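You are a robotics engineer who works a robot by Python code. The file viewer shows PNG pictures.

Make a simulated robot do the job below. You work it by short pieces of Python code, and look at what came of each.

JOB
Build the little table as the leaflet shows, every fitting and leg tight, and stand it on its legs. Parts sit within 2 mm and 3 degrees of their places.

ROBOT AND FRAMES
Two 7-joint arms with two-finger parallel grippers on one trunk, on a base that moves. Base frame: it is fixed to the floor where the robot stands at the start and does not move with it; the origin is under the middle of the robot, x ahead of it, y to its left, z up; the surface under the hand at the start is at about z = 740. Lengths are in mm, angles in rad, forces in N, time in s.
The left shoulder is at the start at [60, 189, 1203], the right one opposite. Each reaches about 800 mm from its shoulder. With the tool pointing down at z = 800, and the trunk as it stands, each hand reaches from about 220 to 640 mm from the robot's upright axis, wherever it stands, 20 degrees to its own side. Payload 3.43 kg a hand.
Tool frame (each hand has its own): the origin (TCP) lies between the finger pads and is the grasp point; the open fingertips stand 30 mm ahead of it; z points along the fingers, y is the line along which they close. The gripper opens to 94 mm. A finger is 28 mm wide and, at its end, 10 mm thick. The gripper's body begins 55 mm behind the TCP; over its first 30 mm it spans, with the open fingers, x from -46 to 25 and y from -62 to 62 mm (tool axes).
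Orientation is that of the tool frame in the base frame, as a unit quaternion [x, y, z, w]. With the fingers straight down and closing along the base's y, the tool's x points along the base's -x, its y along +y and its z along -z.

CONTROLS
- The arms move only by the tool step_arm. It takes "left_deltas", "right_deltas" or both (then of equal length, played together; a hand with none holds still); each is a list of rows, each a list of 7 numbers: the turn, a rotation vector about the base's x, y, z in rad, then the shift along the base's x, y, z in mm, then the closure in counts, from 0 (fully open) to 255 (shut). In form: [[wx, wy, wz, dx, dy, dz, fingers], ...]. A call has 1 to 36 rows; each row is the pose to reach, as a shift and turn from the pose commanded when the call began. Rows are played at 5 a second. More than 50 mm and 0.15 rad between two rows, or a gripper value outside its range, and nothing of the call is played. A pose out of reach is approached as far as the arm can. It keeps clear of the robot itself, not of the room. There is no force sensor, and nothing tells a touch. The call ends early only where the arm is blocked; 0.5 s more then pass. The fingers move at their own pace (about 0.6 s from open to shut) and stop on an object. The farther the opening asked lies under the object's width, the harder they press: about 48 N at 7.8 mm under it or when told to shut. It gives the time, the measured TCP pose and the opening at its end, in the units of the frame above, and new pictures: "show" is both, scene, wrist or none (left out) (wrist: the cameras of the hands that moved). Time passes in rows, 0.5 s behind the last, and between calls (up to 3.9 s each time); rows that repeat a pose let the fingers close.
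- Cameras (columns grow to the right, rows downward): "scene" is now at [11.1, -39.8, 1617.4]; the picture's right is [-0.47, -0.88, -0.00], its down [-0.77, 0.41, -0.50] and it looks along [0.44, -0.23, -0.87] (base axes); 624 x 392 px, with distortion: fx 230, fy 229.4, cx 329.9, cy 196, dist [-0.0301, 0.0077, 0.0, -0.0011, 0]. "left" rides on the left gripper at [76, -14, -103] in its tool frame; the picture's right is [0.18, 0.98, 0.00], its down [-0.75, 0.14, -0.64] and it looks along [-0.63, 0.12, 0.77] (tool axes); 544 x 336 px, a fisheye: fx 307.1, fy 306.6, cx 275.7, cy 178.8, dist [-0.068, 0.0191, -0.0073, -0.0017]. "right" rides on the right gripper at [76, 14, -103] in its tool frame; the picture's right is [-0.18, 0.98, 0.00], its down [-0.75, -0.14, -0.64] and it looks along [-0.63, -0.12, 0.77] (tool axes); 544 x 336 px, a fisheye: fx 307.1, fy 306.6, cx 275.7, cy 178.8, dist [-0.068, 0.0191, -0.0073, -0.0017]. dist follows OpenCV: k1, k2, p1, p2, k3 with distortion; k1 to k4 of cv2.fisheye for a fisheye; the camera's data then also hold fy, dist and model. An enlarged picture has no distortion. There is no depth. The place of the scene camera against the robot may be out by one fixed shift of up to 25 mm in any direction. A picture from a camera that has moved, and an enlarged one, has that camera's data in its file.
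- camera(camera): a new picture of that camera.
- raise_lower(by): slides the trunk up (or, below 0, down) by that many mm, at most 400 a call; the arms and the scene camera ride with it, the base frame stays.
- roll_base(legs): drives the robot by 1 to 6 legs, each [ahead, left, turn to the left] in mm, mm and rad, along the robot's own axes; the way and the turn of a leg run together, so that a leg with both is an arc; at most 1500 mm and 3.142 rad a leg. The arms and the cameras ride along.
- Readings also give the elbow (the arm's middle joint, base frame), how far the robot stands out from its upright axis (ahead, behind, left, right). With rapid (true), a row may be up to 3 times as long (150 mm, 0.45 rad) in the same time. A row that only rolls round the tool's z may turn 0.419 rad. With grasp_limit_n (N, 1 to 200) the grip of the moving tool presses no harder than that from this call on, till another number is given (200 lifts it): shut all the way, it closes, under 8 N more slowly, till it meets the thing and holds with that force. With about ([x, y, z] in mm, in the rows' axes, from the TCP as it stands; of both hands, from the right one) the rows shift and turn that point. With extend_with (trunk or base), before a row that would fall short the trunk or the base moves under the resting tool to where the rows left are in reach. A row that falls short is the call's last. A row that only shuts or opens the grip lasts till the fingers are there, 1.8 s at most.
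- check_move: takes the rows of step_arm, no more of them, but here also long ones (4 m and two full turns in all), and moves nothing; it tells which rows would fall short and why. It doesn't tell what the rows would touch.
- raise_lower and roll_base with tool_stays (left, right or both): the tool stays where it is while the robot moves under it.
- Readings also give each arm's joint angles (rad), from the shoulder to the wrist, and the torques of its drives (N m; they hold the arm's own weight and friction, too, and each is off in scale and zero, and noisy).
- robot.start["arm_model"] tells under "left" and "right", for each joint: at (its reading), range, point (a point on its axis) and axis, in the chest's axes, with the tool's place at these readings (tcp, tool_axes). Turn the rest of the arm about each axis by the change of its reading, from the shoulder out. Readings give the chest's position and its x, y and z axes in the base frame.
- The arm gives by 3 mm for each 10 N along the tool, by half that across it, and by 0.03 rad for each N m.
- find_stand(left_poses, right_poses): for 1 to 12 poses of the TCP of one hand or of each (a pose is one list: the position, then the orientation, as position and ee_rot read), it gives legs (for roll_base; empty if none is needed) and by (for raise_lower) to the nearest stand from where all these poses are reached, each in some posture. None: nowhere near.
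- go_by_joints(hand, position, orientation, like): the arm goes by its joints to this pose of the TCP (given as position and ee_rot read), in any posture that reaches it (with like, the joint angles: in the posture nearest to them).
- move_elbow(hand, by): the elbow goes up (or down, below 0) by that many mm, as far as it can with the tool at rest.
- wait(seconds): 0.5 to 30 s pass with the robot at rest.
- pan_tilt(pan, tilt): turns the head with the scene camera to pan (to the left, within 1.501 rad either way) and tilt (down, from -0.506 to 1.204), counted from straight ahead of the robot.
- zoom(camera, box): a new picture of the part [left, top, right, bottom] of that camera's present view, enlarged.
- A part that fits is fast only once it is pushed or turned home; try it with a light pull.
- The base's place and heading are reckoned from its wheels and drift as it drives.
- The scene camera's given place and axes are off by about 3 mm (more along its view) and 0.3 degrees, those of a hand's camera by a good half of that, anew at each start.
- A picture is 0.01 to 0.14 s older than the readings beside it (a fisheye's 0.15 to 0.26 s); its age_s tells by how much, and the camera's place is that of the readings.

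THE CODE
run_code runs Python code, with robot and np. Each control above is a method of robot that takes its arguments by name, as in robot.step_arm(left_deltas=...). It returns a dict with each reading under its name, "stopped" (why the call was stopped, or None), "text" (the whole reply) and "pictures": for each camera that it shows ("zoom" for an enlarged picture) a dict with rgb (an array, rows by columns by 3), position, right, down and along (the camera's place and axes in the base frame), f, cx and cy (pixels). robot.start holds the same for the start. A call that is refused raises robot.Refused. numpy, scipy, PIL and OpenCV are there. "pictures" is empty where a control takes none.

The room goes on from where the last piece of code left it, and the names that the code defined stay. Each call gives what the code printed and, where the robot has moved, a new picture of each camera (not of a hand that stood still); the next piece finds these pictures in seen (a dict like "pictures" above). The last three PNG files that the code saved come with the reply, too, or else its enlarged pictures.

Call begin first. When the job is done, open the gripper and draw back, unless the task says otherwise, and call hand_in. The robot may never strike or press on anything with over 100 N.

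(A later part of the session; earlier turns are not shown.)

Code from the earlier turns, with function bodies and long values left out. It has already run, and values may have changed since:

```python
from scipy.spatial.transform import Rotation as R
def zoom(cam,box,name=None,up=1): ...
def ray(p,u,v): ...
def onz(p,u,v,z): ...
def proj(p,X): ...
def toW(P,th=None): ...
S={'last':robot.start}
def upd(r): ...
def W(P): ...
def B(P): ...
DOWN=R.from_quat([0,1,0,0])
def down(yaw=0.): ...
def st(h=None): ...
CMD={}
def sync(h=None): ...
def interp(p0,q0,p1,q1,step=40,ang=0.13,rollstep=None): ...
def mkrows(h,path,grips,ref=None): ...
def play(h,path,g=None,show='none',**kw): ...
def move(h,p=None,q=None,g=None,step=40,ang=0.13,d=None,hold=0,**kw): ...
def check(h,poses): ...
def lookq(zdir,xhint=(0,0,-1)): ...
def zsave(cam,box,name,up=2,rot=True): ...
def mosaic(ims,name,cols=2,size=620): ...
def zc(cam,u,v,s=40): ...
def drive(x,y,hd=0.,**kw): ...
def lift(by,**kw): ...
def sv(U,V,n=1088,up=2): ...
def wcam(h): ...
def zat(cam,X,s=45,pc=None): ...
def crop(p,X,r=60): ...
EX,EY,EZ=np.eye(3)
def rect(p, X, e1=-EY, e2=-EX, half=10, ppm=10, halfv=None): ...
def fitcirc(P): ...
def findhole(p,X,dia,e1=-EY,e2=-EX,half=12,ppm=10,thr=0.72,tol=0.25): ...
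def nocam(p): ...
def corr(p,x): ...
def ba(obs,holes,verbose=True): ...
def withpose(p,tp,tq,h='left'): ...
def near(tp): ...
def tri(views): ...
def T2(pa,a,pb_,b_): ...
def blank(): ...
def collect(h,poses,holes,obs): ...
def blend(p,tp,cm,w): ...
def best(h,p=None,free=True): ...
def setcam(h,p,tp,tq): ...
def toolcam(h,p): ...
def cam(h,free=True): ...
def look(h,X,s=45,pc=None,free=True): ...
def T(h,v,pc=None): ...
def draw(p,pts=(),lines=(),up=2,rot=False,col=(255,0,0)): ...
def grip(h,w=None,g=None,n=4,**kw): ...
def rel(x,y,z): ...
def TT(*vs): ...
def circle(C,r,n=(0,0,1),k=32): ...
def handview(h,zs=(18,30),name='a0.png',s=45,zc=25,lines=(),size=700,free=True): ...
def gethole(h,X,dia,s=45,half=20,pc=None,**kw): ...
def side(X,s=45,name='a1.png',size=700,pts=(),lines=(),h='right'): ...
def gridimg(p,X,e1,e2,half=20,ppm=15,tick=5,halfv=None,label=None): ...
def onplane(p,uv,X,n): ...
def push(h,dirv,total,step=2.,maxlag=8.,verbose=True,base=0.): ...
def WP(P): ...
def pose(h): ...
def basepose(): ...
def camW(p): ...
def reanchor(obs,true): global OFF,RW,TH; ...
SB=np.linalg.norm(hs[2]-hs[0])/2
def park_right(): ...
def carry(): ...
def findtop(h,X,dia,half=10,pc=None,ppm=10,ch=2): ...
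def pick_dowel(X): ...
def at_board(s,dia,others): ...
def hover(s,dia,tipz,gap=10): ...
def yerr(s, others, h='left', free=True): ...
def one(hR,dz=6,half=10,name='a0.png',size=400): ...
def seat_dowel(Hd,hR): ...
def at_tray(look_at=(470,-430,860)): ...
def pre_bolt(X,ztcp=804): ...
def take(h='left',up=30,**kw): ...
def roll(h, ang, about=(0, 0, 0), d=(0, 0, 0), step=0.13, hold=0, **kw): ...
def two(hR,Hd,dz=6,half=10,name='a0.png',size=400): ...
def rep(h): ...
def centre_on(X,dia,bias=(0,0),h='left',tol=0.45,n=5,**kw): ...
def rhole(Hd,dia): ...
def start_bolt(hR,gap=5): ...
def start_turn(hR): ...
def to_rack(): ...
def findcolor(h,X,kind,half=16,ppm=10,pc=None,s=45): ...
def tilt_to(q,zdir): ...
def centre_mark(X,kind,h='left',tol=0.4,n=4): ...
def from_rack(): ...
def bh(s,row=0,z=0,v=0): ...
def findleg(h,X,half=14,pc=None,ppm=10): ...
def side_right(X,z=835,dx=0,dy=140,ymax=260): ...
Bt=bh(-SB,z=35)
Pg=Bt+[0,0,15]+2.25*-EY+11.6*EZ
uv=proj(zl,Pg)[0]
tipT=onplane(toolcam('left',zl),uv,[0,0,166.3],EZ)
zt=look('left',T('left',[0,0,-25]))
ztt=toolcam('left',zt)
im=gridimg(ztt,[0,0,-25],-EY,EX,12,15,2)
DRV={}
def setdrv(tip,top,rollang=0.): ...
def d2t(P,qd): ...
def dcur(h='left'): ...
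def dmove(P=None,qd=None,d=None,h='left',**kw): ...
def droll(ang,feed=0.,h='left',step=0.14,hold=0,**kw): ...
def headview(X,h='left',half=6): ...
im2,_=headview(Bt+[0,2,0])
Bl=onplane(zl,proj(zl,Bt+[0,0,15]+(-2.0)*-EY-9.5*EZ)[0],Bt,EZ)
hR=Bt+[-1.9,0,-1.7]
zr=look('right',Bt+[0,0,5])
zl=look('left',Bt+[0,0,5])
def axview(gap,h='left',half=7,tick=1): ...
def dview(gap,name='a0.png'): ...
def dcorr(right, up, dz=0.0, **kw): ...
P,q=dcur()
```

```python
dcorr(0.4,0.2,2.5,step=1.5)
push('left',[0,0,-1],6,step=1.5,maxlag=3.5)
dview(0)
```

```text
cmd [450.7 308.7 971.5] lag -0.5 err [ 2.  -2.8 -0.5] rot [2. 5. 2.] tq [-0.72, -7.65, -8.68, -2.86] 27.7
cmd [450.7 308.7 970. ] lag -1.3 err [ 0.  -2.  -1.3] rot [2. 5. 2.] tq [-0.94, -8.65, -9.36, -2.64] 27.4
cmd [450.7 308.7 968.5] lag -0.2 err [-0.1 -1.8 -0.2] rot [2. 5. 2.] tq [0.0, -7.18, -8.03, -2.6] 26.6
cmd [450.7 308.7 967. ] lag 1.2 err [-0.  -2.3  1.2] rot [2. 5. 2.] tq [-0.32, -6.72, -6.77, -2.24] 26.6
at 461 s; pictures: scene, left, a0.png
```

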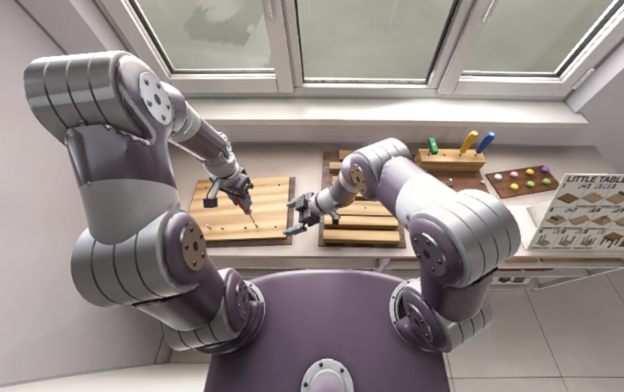

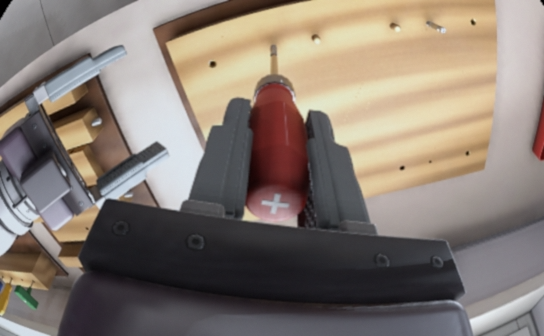

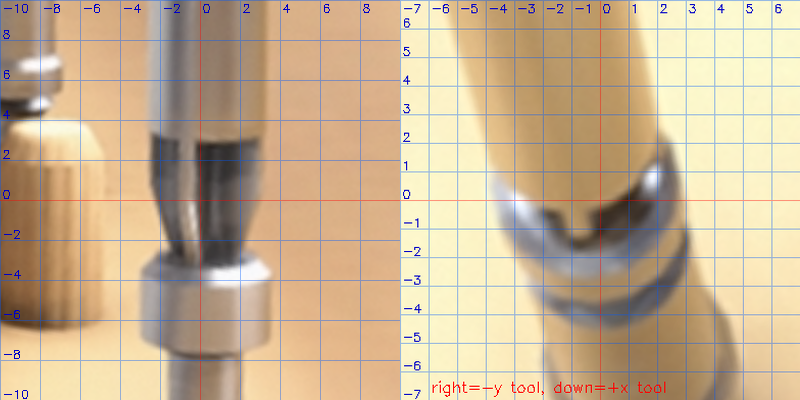

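```python
setz=dmove(d=[0,0,-3]); rep('left')
def boltview(X=None,half=10,halfv=22):
    X=hR-[0,0,15] if X is None else X
    zr=look('right',X); return gridimg(zr,X,EX,-EZ,half,15,2,halfv=halfv)
ims=[boltview()]
for a,f in ((0.8,0.35),(0.8,0.35),(-0.8,0),(-0.8,0)):
    r=droll(a,f); rep('left'); ims.append(boltview())
    if r['stopped']: break
mosaic(ims,'a0.png',5,240)
```

```text
p [451.2 306.6 968.2] err [ 0.5 -2.1  4.2] rot(tool) [ 1.  5. -2.] j7 -0.562 tq7 0.04 w 26.6
p [452.6 307.3 968.7] err [ 2.6 -1.2  5. ] rot(tool) [ 7.  3. -6.] j7 -1.353 tq7 -0.13 w 26.4
p [451.1 305.6 968.2] err [ 1.7 -3.3  4.9] rot(tool) [10.  1. -4.] j7 -2.168 tq7 -0.16 w 26.4
p [451.6 305.8 968.2] err [ 1.6 -2.7  4.9] rot(tool) [7. 3. 2.] j7 -1.363 tq7 0.09 w 26.4
p [450.9 306.1 968.9] err [ 0.2 -2.6  5.6] rot(tool) [-0.  4.  1.] j7 -0.565 tq7 -0.02 w 26.4
at 468 s; pictures: scene, a0.png
```

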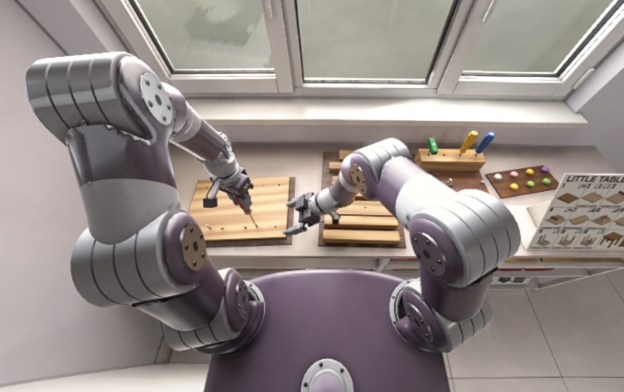

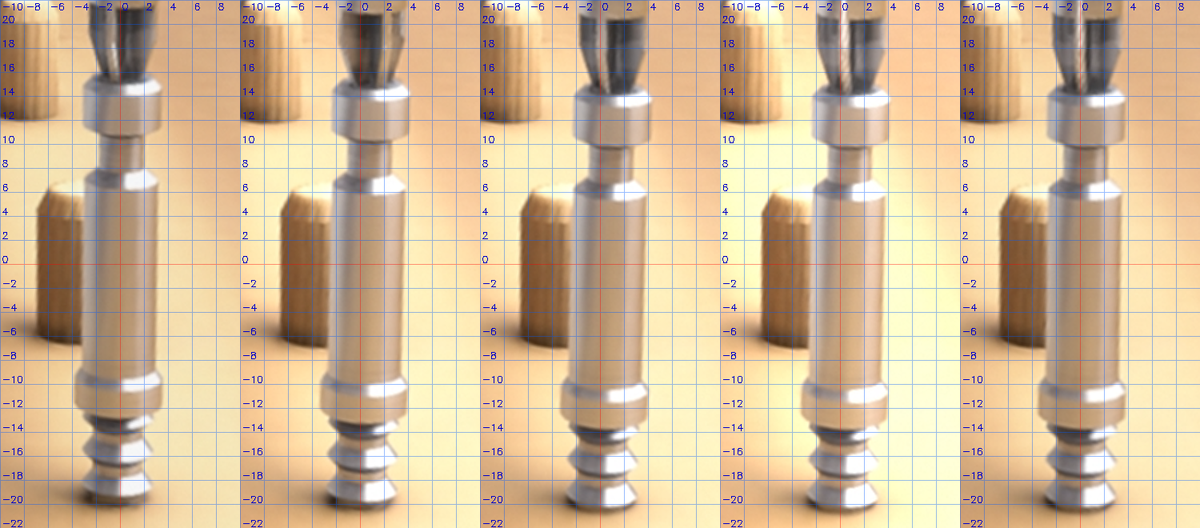

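```python
setdrv([-2.5,-0.6,166.3],[1.3,0.3,-25],0.05)
PITCH=3.0
def stroke(ang,back=None,parts=3,h='left',pitch=None,tqmax=0.7):
    pitch=pitch or PITCH
    droll(-(back if back is not None else ang),h=h); out=[]
    for i in range(parts):
        r=droll(ang/parts,ang/parts*pitch/(2*np.pi),h=h)
        rv=(CMD[h][1].inv()*pose(h)[1]).as_rotvec()[2]; lag=(CMD[h][0]-pose(h)[0])@CMD[h][1].apply([0,0,1])
        out.append((r[h+'_joint torques'][6],round(rv*1000),round(lag,1),r[h+'_grip_width']))
        if r['stopped'] or abs(r[h+'_joint torques'][6])>tqmax: break
    print([tuple(map(float,o)) for o in out]); return out
ims=[]
stroke(3.0,back=1.5); ims.append(boltview())
for i in range(3):
    o=stroke(3.0); ims.append(boltview())
    if abs(o[-1][0])>0.7: break
mosaic(ims,'a0.png',5,240)
```

```text
[(-0.18, -3.0, 4.1, 26.4), (-0.14, -4.0, 4.1, 26.4), (-0.21, -5.0, 4.4, 26.4)]
[(-0.11, -7.0, 4.5, 26.4), (-0.2, -7.0, 4.7, 26.4), (-0.13, -3.0, 5.3, 26.4)]
[(-0.06, -3.0, 3.8, 26.4), (-0.26, -7.0, 3.3, 26.4), (-0.28, -6.0, 3.0, 26.4)]
[(-0.23, -9.0, 4.6, 26.4), (-0.39, -7.0, 2.7, 26.4), (-0.23, -5.0, 2.2, 26.4)]
at 509 s; pictures: scene, left, a0.png
```

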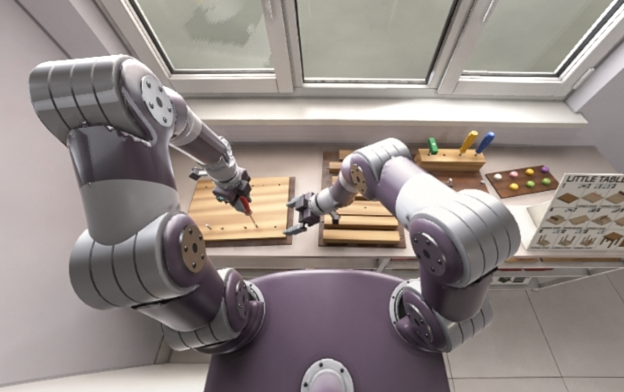

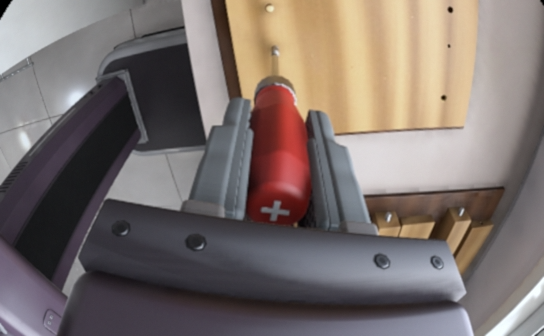

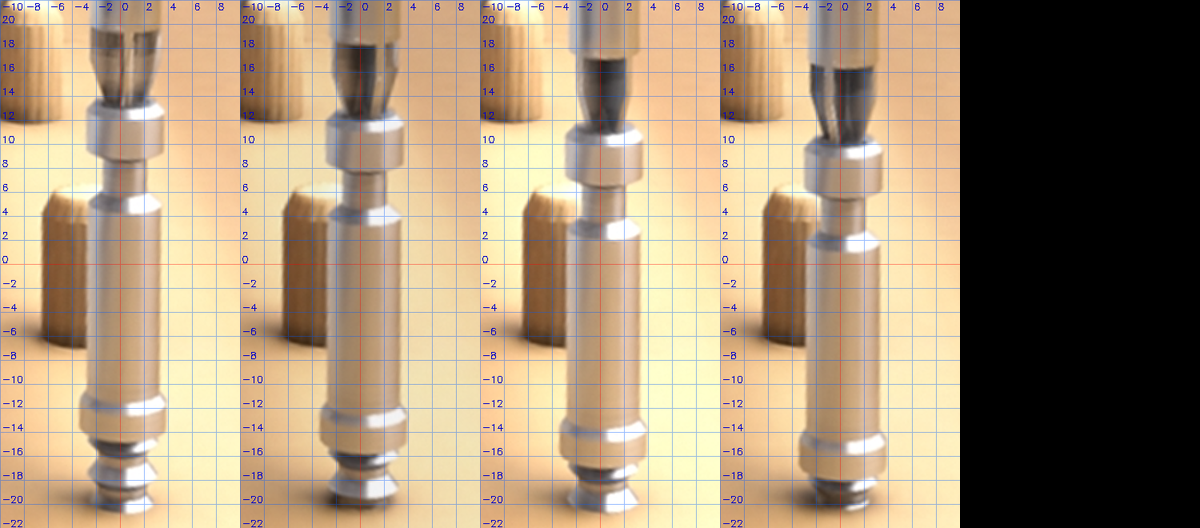

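```python
PITCH=2.5
def footview(half=7):
    X=np.r_[hR[:2],hR[2]-35+3]; zr=look('right',X); return gridimg(zr,X,EX,-EZ,half,25,1)
dmove(d=[0,0,-2]); ims=[]
for i in range(2):
    o=stroke(3.0,parts=6,tqmax=0.6); ims.append(footview())
    if abs(o[-1][0])>0.6: break
mosaic(ims,'a0.png',3,350)
```

```text
[(-0.3, -10.0, 3.0, 26.4), (-0.29, -3.0, 3.1, 26.4), (-0.31, -11.0, 4.4, 26.4), (-0.3, -12.0, 4.2, 26.4), (-0.29, -6.0, 3.2, 26.4), (-0.28, -5.0, 2.9, 26.4)]
[(-0.2, -8.0, 3.9, 26.4), (-0.38, -4.0, 3.8, 26.4), (-0.12, -5.0, 1.9, 26.4), (-0.18, -4.0, 1.9, 26.4), (-0.34, -6.0, 4.3, 26.4), (-0.25, -9.0, 4.0, 26.4)]
at 533 s; pictures: scene, left, a0.png
```

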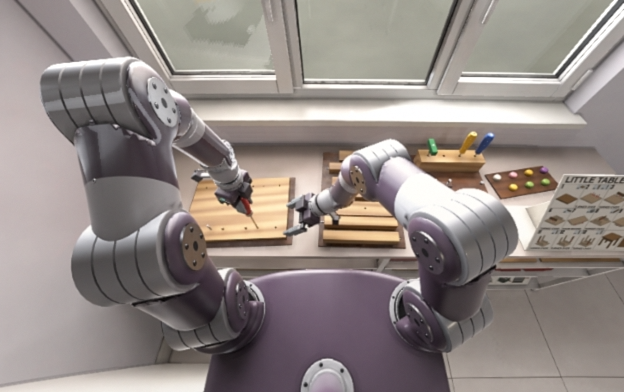

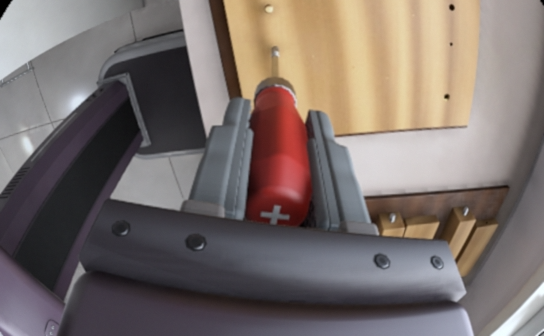

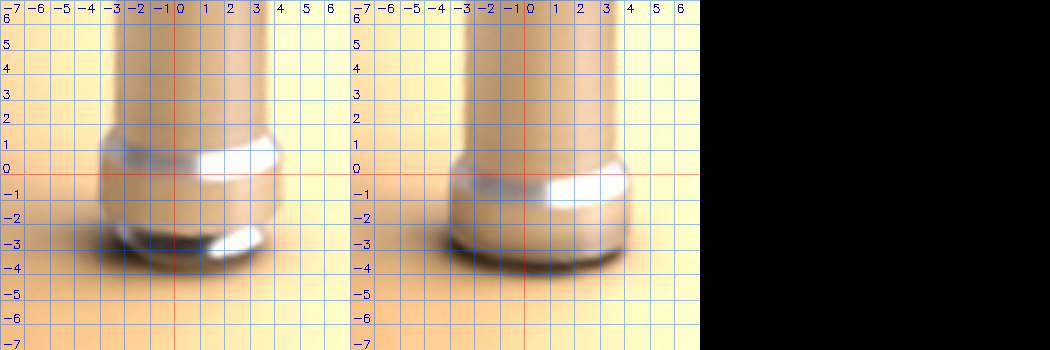

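```python
droll(-3.0); dmove(d=[0,0,-2])
def creep(n,da=0.2,h='left',tqmax=0.7,pitch=0):
    for i in range(n):
        r=droll(da,da*pitch/6.283,h=h)
        rv=(CMD[h][1].inv()*pose(h)[1]).as_rotvec()[2]; lag=(CMD[h][0]-pose(h)[0])@CMD[h][1].apply([0,0,1])
        print('%d tq %.2f rot %d lag %.1f w %.1f'%(i,r[h+'_joint torques'][6],rv*1000,lag,r[h+'_grip_width']),end=' | ')
        if r['stopped'] or abs(r[h+'_joint torques'][6])>tqmax: return True
    return False
creep(12)
mosaic([footview(),one(hR-[0,0,7],dz=2,name=None)],'a0.png',3,350)
```

```text
0 tq -0.31 rot -5 lag 3.7 w 26.4 | 1 tq -0.26 rot -5 lag 3.4 w 26.4 | 2 tq -0.34 rot -9 lag 3.4 w 26.7 | 3 tq -0.27 rot -7 lag 3.0 w 26.7 | 4 tq -0.36 rot -13 lag 2.3 w 26.7 | 5 tq -0.09 rot -2 lag 2.2 w 26.7 | 6 tq -0.40 rot -10 lag 2.2 w 26.7 | 7 tq -0.19 rot -4 lag 1.9 w 26.7 | 8 tq -0.26 rot -5 lag 3.8 w 26.7 | 9 tq -0.88 rot -10 lag 3.6 w 26.7 |
at 547 s; pictures: scene, left, a0.png
```

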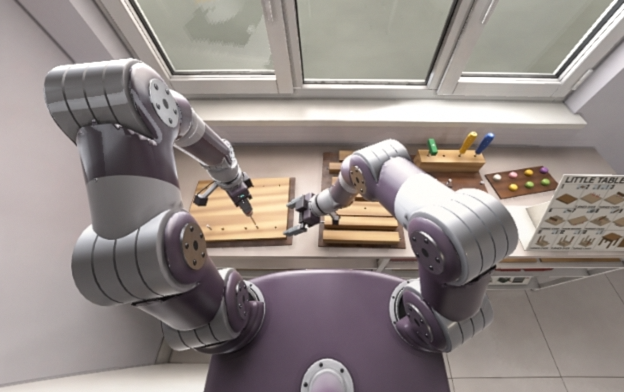

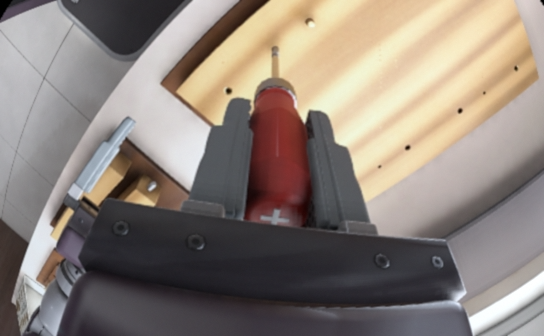

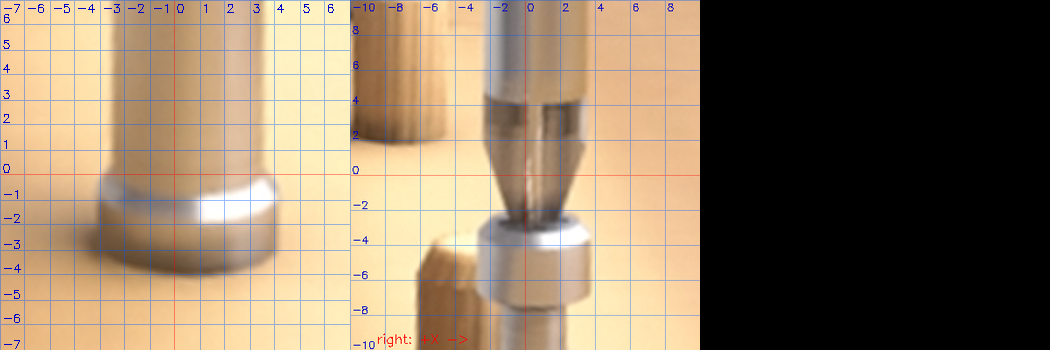

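```python
dmove(d=[0,0,-3]); rep('left'); ims=[one(hR-[0,0,7],dz=2,name=None)]
for i in range(3):
    creep(1,0.07,tqmax=1.2); ims.append(one(hR-[0,0,7],dz=2,name=None))
    if abs(S['last']['left_joint torques'][6])>1.1: break
mosaic(ims,'a0.png',4,300)
```

```text
p [452.3 306.8 953.4] err [ 1.8 -1.6  5.2] rot(tool) [  5.   0. -14.] j7 -1.049 tq7 -0.59 w 26.7
0 tq -0.12 rot -10 lag 5.3 w 26.7 | 0 tq -0.24 rot -9 lag 5.4 w 26.8 | 0 tq -1.39 rot -8 lag 5.2 w 26.8 |
at 550 s; pictures: scene, left, a0.png
```

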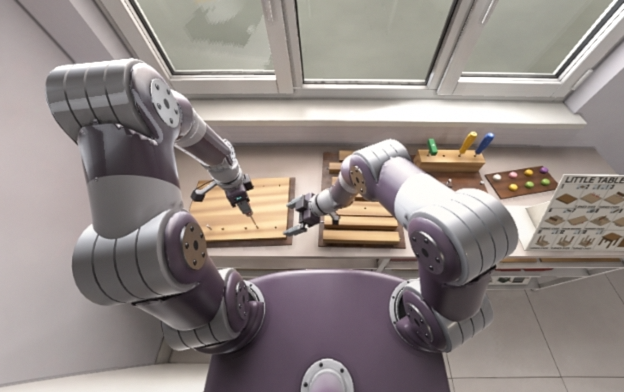

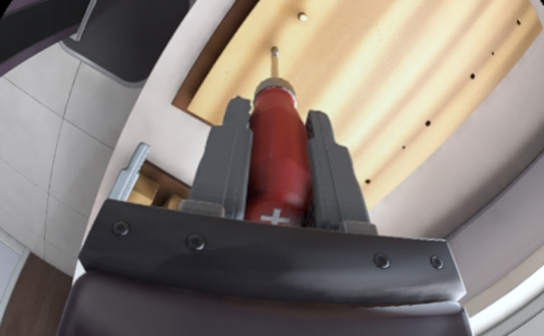

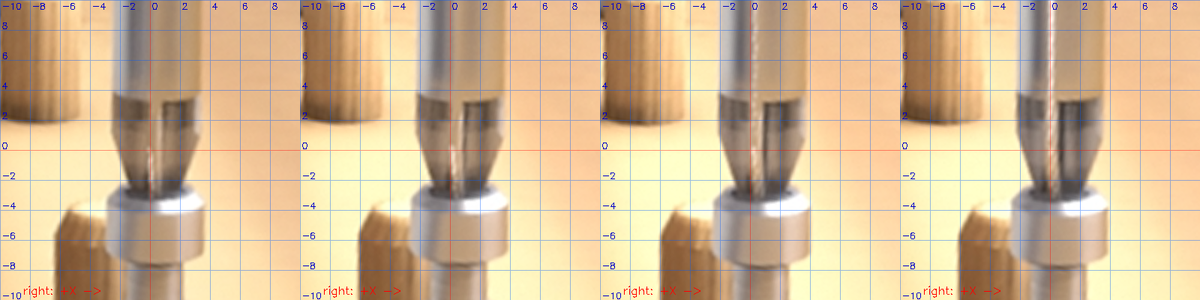

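```python
def tqs(h='left',n=5):
    o=[]
    for i in range(n):
        r=upd(robot.wait(seconds=0.5)); o.append(r[h+'_joint torques'][6])
    return o
print(tqs()); rep('left')
ims=[footview(),one(hR-[0,0,7],dz=2,name=None)]
for i in range(2):
    creep(1,0.1,tqmax=5); print(tqs(n=4))
ims+=[footview(),one(hR-[0,0,7],dz=2,name=None)]
mosaic(ims,'a0.png',4,300)
```

```text
[-0.5, -0.52, -0.87, -1.3, -0.72]
p [452.2 306.3 953.2] err [ 1.9 -2.1  5. ] rot(tool) [ 5.  3. -9.] j7 -1.25 tq7 -0.72 w 26.7
0 tq -0.50 rot -13 lag 6.5 w 26.7 | [0.22, 0.28, -1.14, 0.32]
STOPPED stopped in row 1 (left hand): the arm was blocked; the commanded pose is now the measured one
0 tq 0.00 rot 0 lag 0.0 w 27.0 | [-0.75, -0.11, -0.07, -0.02]
at 559 s; pictures: scene, left, a0.png
```

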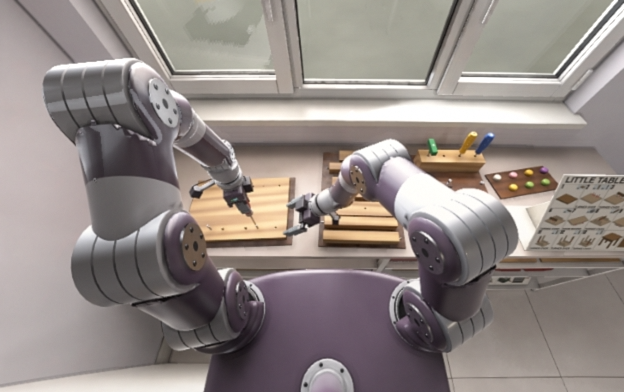

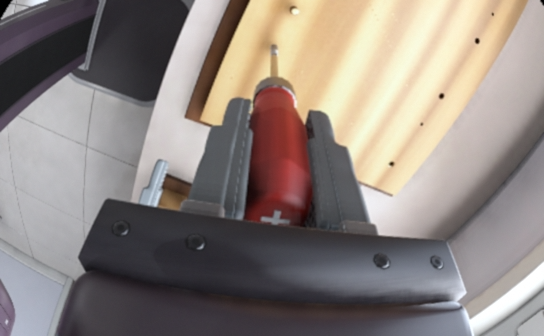

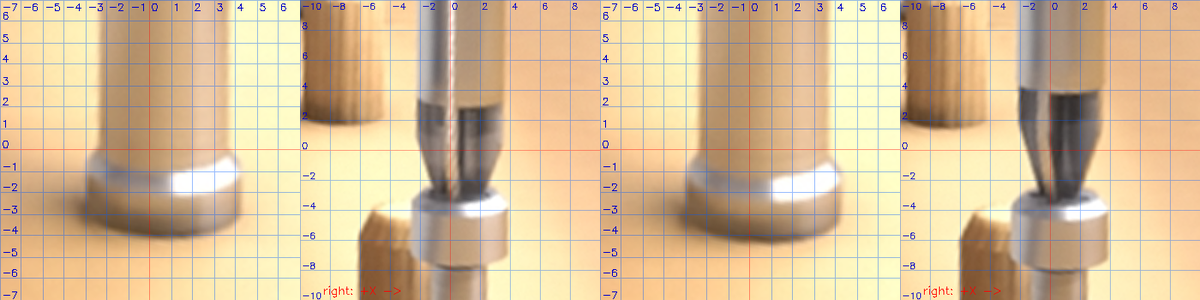

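```python
print(dcur()[0],R.from_matrix(dcur()[1].as_matrix()@DOWN.as_matrix().T).as_rotvec())
move('left',d=[0,0,14],step=4,hold=2); rep('left')
zr=look('right',hR+[0,0,0]); a=gridimg(zr,hR-[0,0,2],EX,-EZ,12,16,2)
Bt2=Bt+[0,2,-7]
im2,_=headview(Bt2)
zt=look('left',T('left',[0,0,-25]),70)
mosaic([a,im2,np.array(draw(zt,rot=True))],'a0.png',3,400)
```

```text
[451.33 305.11 787.58] [ 0.   -0.   -1.33]
p [451.2 306.1 969.5] err [0.2 1.9 1.6] rot(tool) [-6. -2.  7.] j7 -1.449 tq7 0.01 w 26.7
at 560 s; pictures: scene, left, a0.png
```

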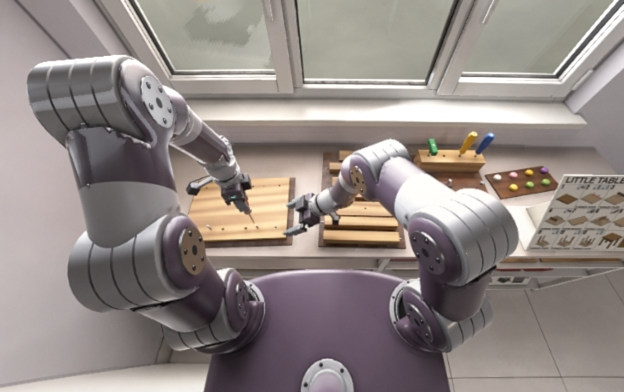

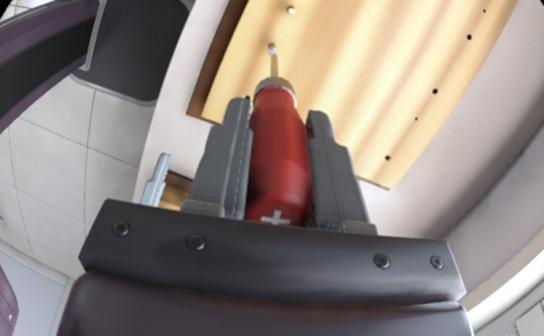

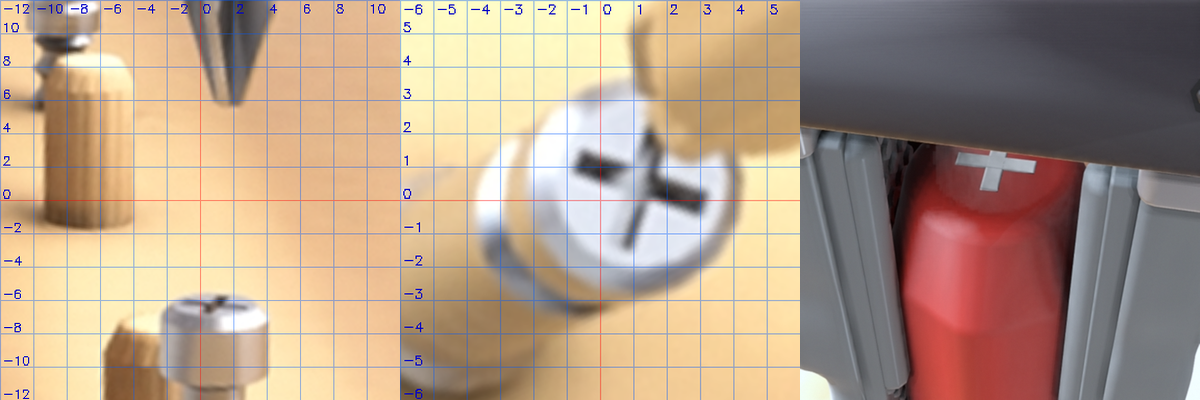

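```python
yaw0=-1.33
setdrv([-2.0,-0.6,157.5],[1.3,0.3,-34],0.05)
P,q=dcur(); dmove(P+[-0.8,0,-7],down(yaw0),hold=2)
hR=hR-[0,0,7.7]
dview(4.5)
```

```text
at 561 s; pictures: scene, left, a0.png
```

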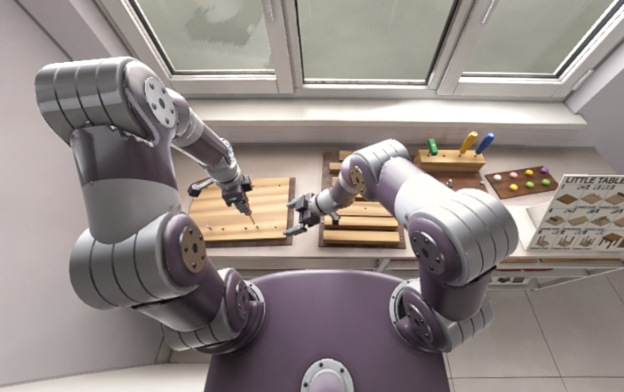

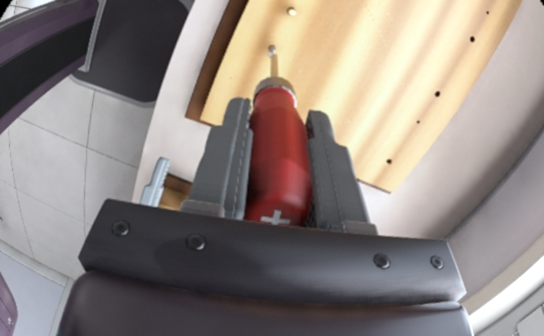

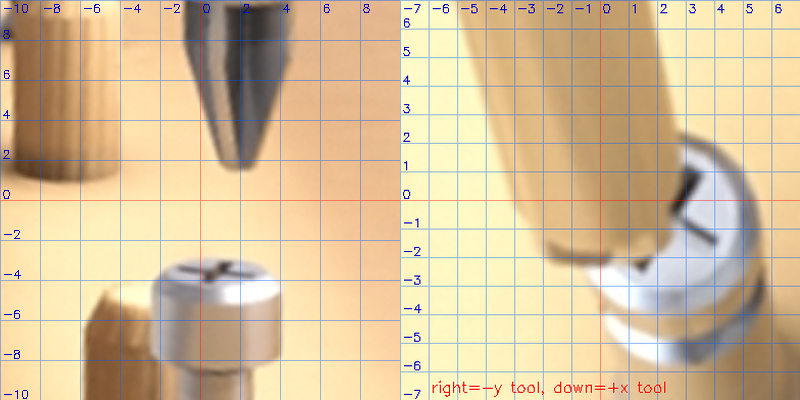

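```python
setdrv([0.8,-0.8,157.5],[1.3,0.3,-34],0.05)
P,q=dcur(); dmove(P+q.apply([-2.3,-2.0,0]),down(yaw0+1.571),hold=2)
dview(5)
```

```text
at 564 s; pictures: scene, left, a0.png
```

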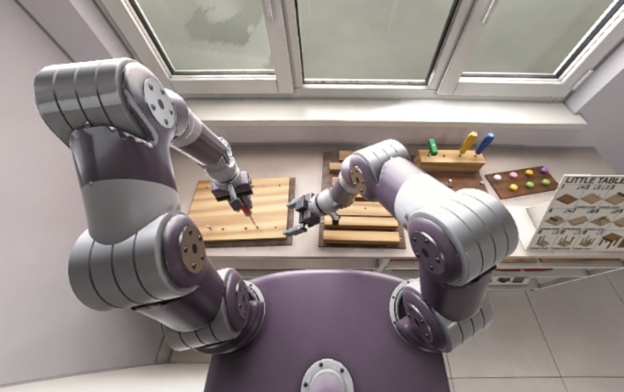

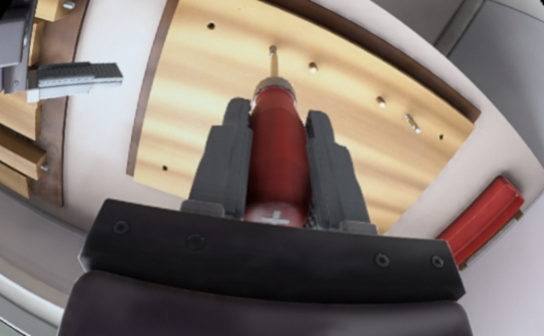

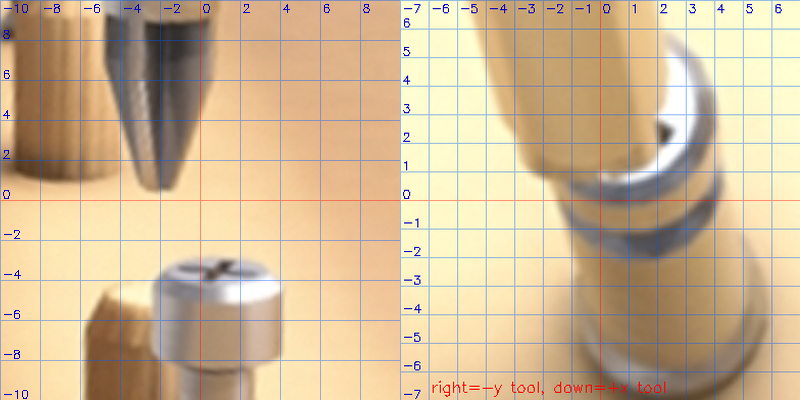

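```python
dcorr(0.7,2.8,2.3,step=1.5); dview(1.7)
```

```text
at 565 s; pictures: scene, a0.png
```

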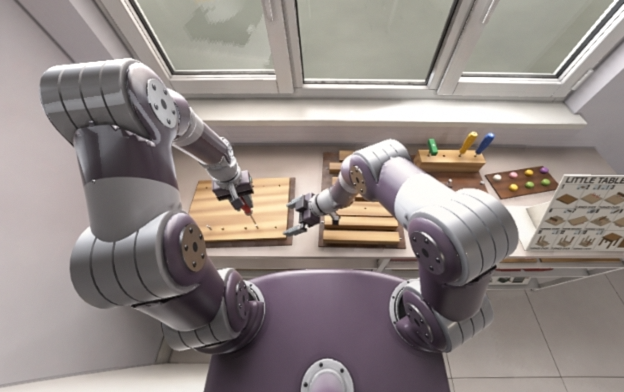

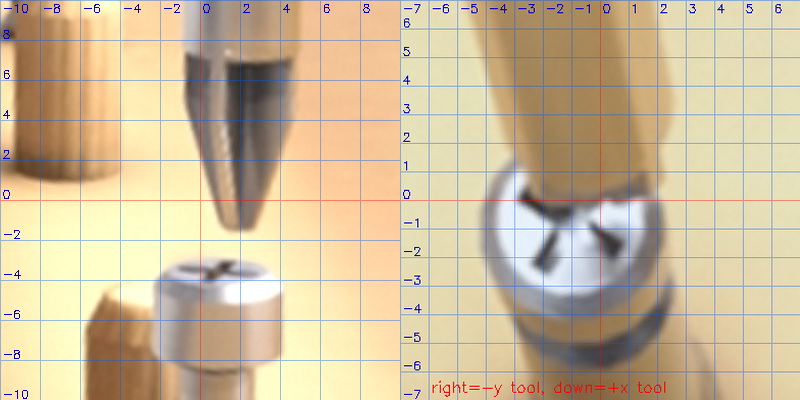

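```python
dcorr(-0.8,-0.7,1.0,step=1.5)
l=push('left',[0,0,-1],7.5,step=1.5,maxlag=3.5,verbose=False); print(np.round(l,1))
dview(0)
```

```text
[-1.2 -0.3  0.8  3.2  3.2]
at 569 s; pictures: scene, left, a0.png
```

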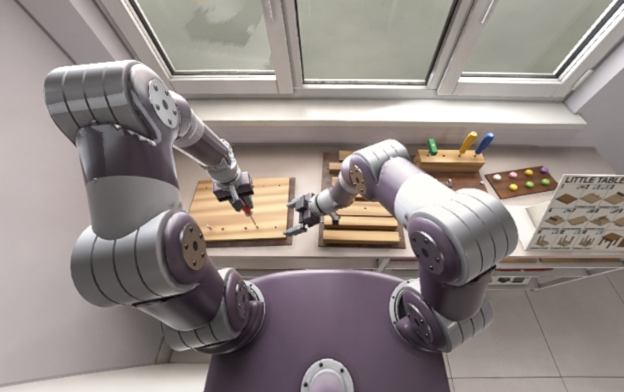

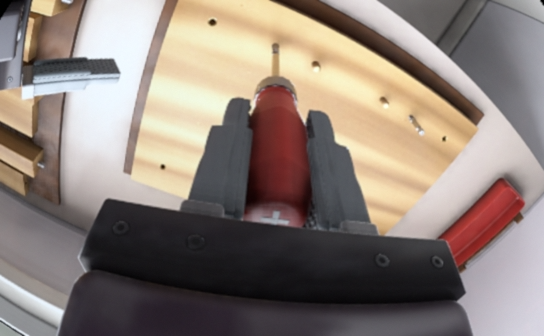

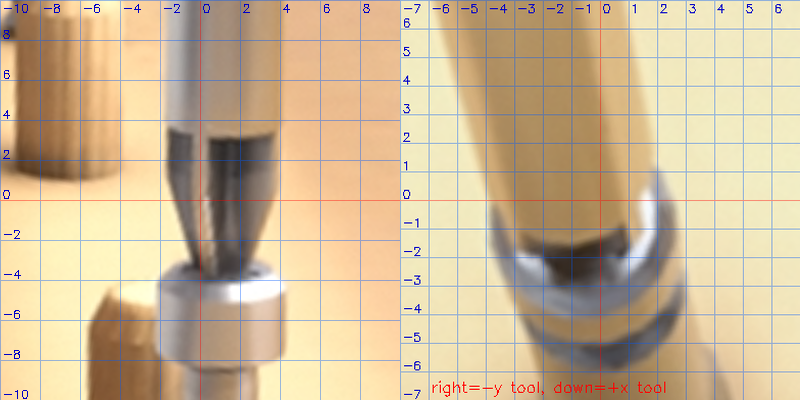

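```python
dmove(d=[0,0,-5],step=2); rep('left'); ims=[one(hR,dz=2,half=7,name=None)]
for i in range(5):
    r=droll(0.08); t=tqs(n=4); rep('left'); print('   tq',t,np.mean(t).round(2)); ims.append(one(hR,dz=2,half=7,name=None))
    if r['stopped'] or abs(np.mean(t))>1.0: break
mosaic(ims,'a0.png',6,210)
```

```text
p [452.8 307.7 951.5] err [1.6 1.5 6.4] rot(tool) [-6. -1. -8.] j7 0.106 tq7 -0.18 w 27.0
p [453.4 308.  952. ] err [2.2 1.9 6.9] rot(tool) [-10.  -2. -13.] j7 0.045 tq7 -0.05 w 27.0
   tq [-0.34, -1.94, 0.32, -0.05] -0.5
p [454.2 307.5 953. ] err [3.  1.5 7.9] rot(tool) [-1.  3. -9.] j7 -0.052 tq7 -0.04 w 26.9
   tq [-0.2, 0.05, -0.01, -0.04] -0.05
p [454.5 307.8 953.4] err [3.3 1.9 8.3] rot(tool) [-5.  4. -3.] j7 -0.134 tq7 -0.01 w 27.2
   tq [0.03, -0.53, -0.1, -0.01] -0.15
p [454.1 307.5 952.7] err [2.9 1.8 7.6] rot(tool) [-2. -0. -8.] j7 -0.22 tq7 0.0 w 27.2
   tq [0.07, 0.04, -0.05, 0.0] 0.02
p [452.6 307.6 953.5] err [1.4 2.  8.4] rot(tool) [-2.  0. -4.] j7 -0.297 tq7 -0.04 w 26.8
   tq [-0.05, -0.08, -0.01, -0.04] -0.05
at 584 s; pictures: scene, left, a0.png
```

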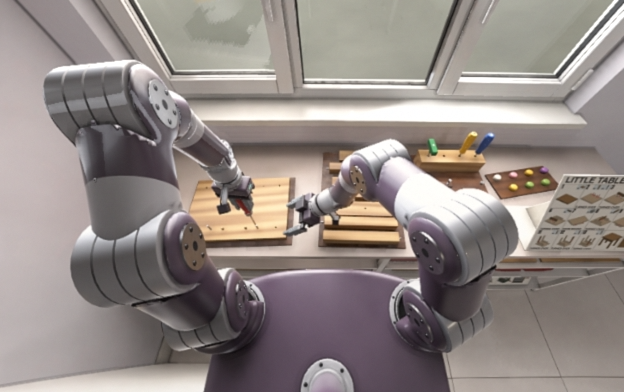

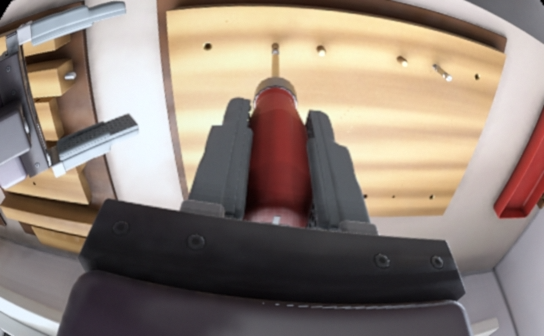

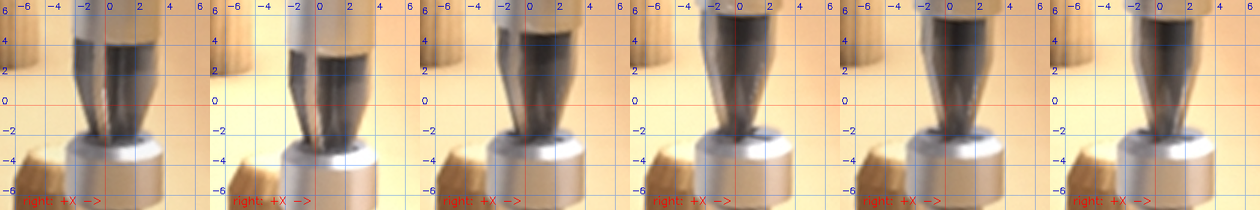

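```python
move('left',d=[0,0,25],step=5,hold=2)
im2,_=headview(Bt2); a=footview()
hR2=hR.copy(); hR=hR+[0,0,7.7]; a=footview()
move('left',d=[0,0,15])
Bt=bh(SB,z=35)
side_right(Bt,z=860,dx=-25)
dmove(Bt+[0,0,22],down(0),hold=2)
im3,_=headview(Bt,half=8)
zr=look('right',Bt+[0,0,10])
mosaic([im2,a,im3,gridimg(zr,Bt+[0,0,8],EX,-EZ,16,12,2)],'a0.png',4,320)
```

```text
at 589 s; pictures: scene, right, left, a0.png
```

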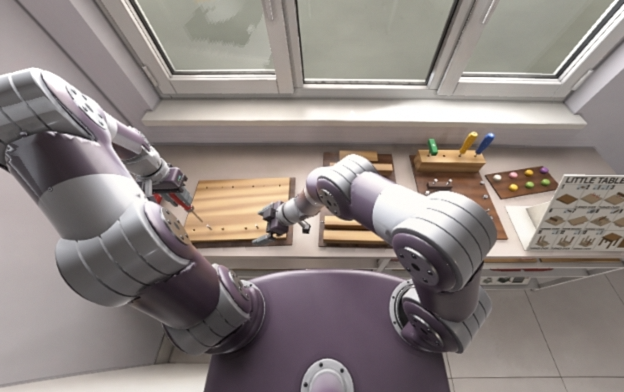

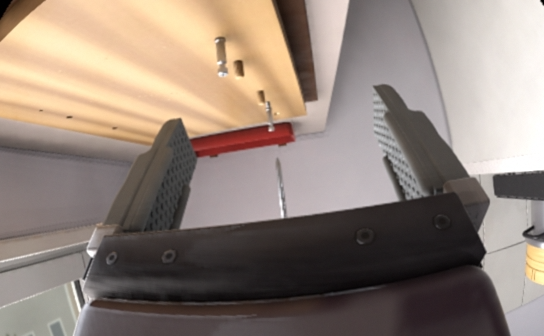

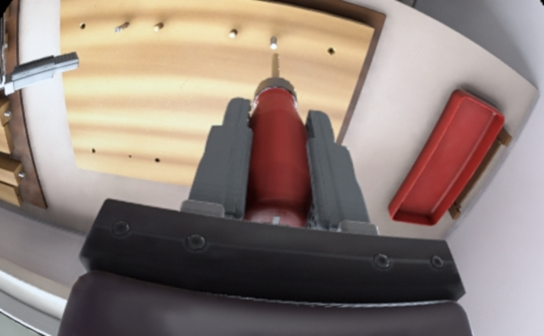

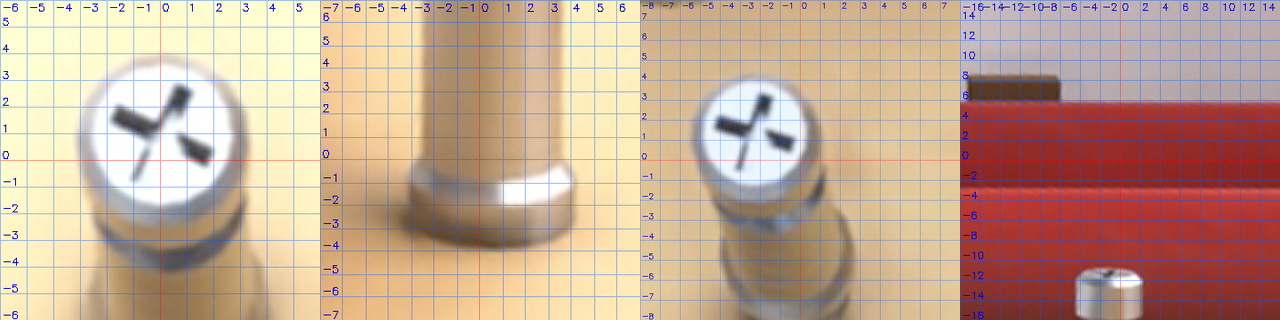

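```python
hR=Bt+[-1.1,0,-3.4]
dmove(Bt+[1.4,2.3,6],hold=2); rep('left')
zr=look('right',hR+[0,0,4])
mosaic([gridimg(zr,hR+[0,0,8],EX,-EZ,14,15,2),axview(0,half=10,tick=2)],'a0.png',2,420)
```

```text
p [444.6 481.1 976.7] err [0.4 2.  7. ] rot(tool) [-8.  1. -4.] j7 -0.593 tq7 -0.07 w 26.8
at 590 s; pictures: scene, left, a0.png
```

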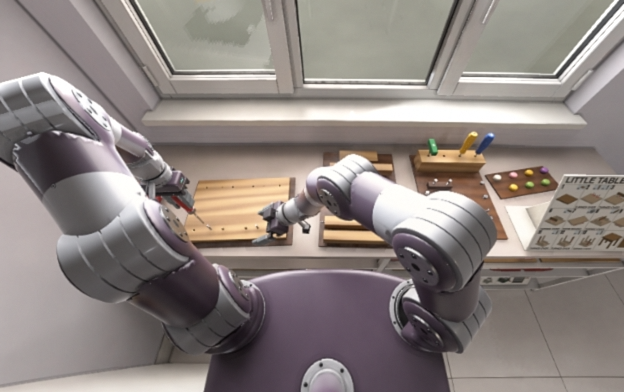

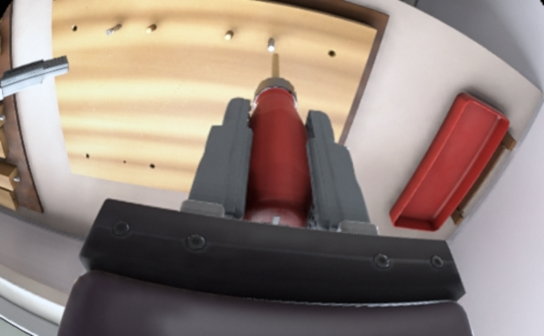

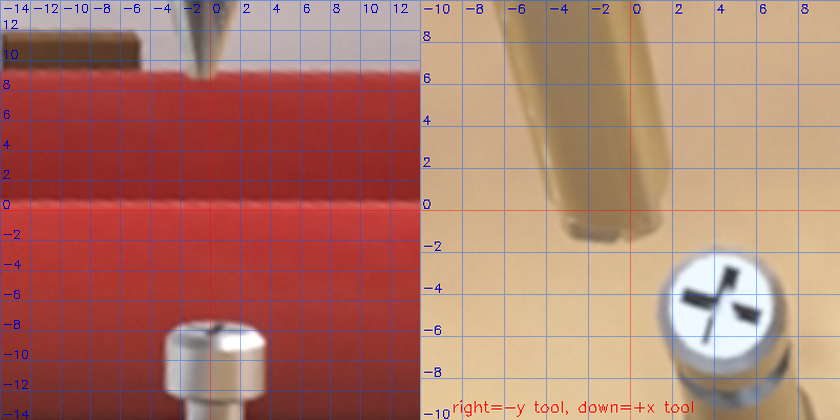

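```python
sync('left')
setdrv([2.1,-0.25,153.6],[1.3,0.0,-38],0.05)
P,q=dcur(); dmove(P+q.apply([-0.35,-4.2,0])+[0,0,-11],down(0.35),step=4,hold=2); rep('left')
dview(5.5)
```

```text
p [445.9 479.8 966.7] err [2.4 0.6 1. ] rot(tool) [ 1. -2.  0.] j7 -0.269 tq7 -0.1 w 26.8
at 592 s; pictures: scene, left, a0.png
```

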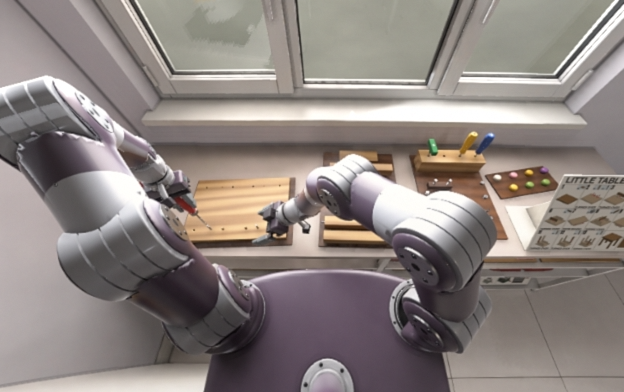

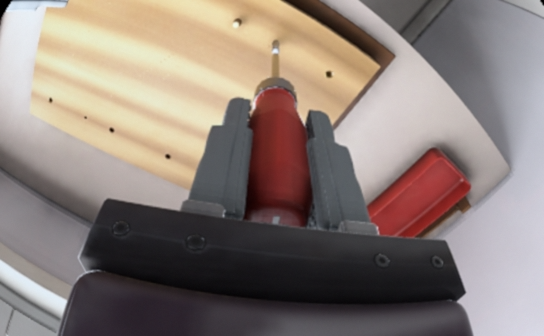

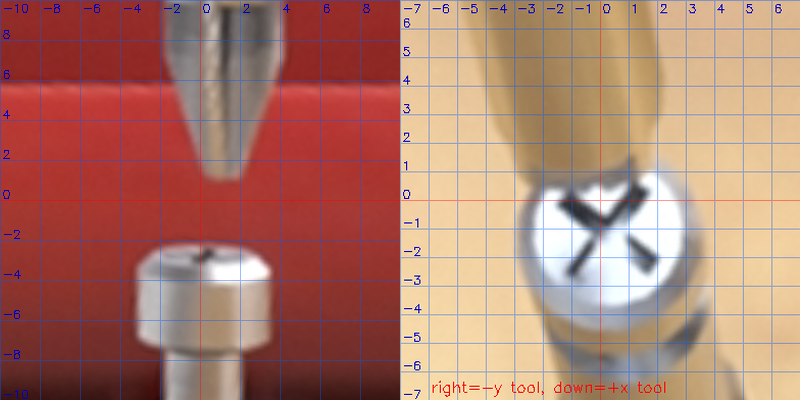

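```python
dcorr(0.2,-1.0,2.5,step=1.5)
a=one(hR,dz=2,half=7,name=None)
l=push('left',[0,0,-1],7.5,step=1.5,maxlag=3.5,verbose=False); print(np.round(l,1)); rep('left')
mosaic([a,one(hR,dz=2,half=7,name=None),axview(0)],'a0.png',3,300)
```

```text
[0.2 1.6 0.  1.5 2.9]
p [444.8 479.8 958.6] err [2.1 1.1 2.9] rot(tool) [ 1. -4.  0.] j7 -0.272 tq7 0.01 w 26.8
at 595 s; pictures: scene, left, a0.png
```

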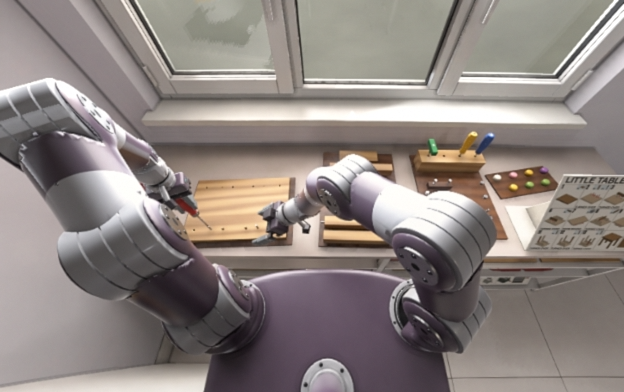

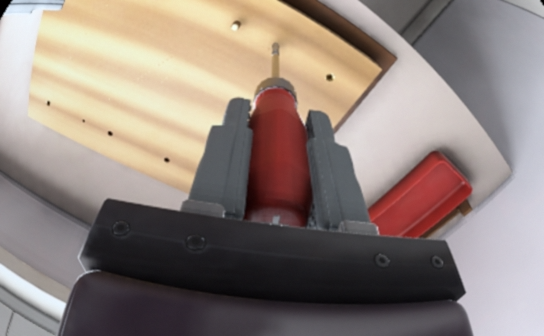

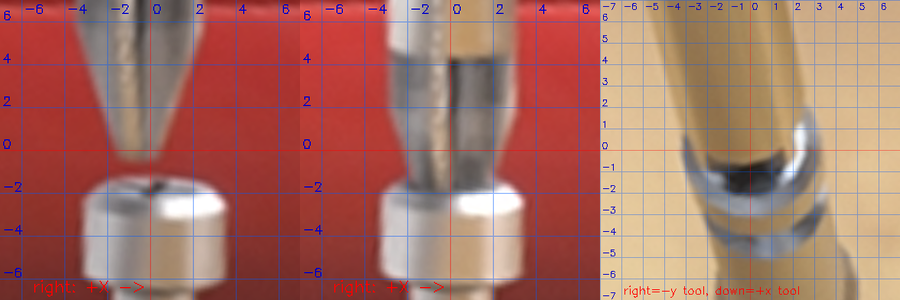

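```python
def axial(h='left'): return CMD[h][1].apply([0,0,1])
def strokes(n,ang=3.0,first=None,lag=4.5,h='left',view=None,**kw):
    ims=[]
    for i in range(n):
        o=stroke(ang,back=first if (i==0 and first is not None) else ang,h=h,**kw)
        if S['last']['stopped'] or abs(o[-1][0])>kw.get('tqmax',0.7): break
        dmove(d=axial(h)*float(np.clip(lag-np.mean([x[2] for x in o]),-2,2)),h=h)
        if view: ims.append(view())
    return ims
dmove(d=[0,0,-1.5])
ims=strokes(5,first=1.5,view=lambda:boltview(half=7))
mosaic(ims+[boltview(half=7)],'a0.png',6,170)
```

```text
[(-0.2, -12.0, 5.2, 26.8), (-0.24, -9.0, 5.4, 26.8), (-0.24, -12.0, 4.4, 26.8)]
[(-0.22, -7.0, 3.8, 26.8), (-0.21, -12.0, 4.2, 26.8), (-0.13, -10.0, 4.5, 26.8)]
[(-0.21, -10.0, 4.0, 26.8), (-0.19, -12.0, 3.3, 26.8), (-0.3, -12.0, 2.8, 26.8)]
[(-0.34, -12.0, 3.3, 26.8), (-0.26, -14.0, 3.3, 26.8), (-0.13, -12.0, 3.0, 26.8)]
[(-0.34, -17.0, 4.6, 26.8), (-0.26, -7.0, 3.6, 26.8), (-0.28, -10.0, 4.3, 26.8)]
at 650 s; pictures: scene, left, a0.png
```

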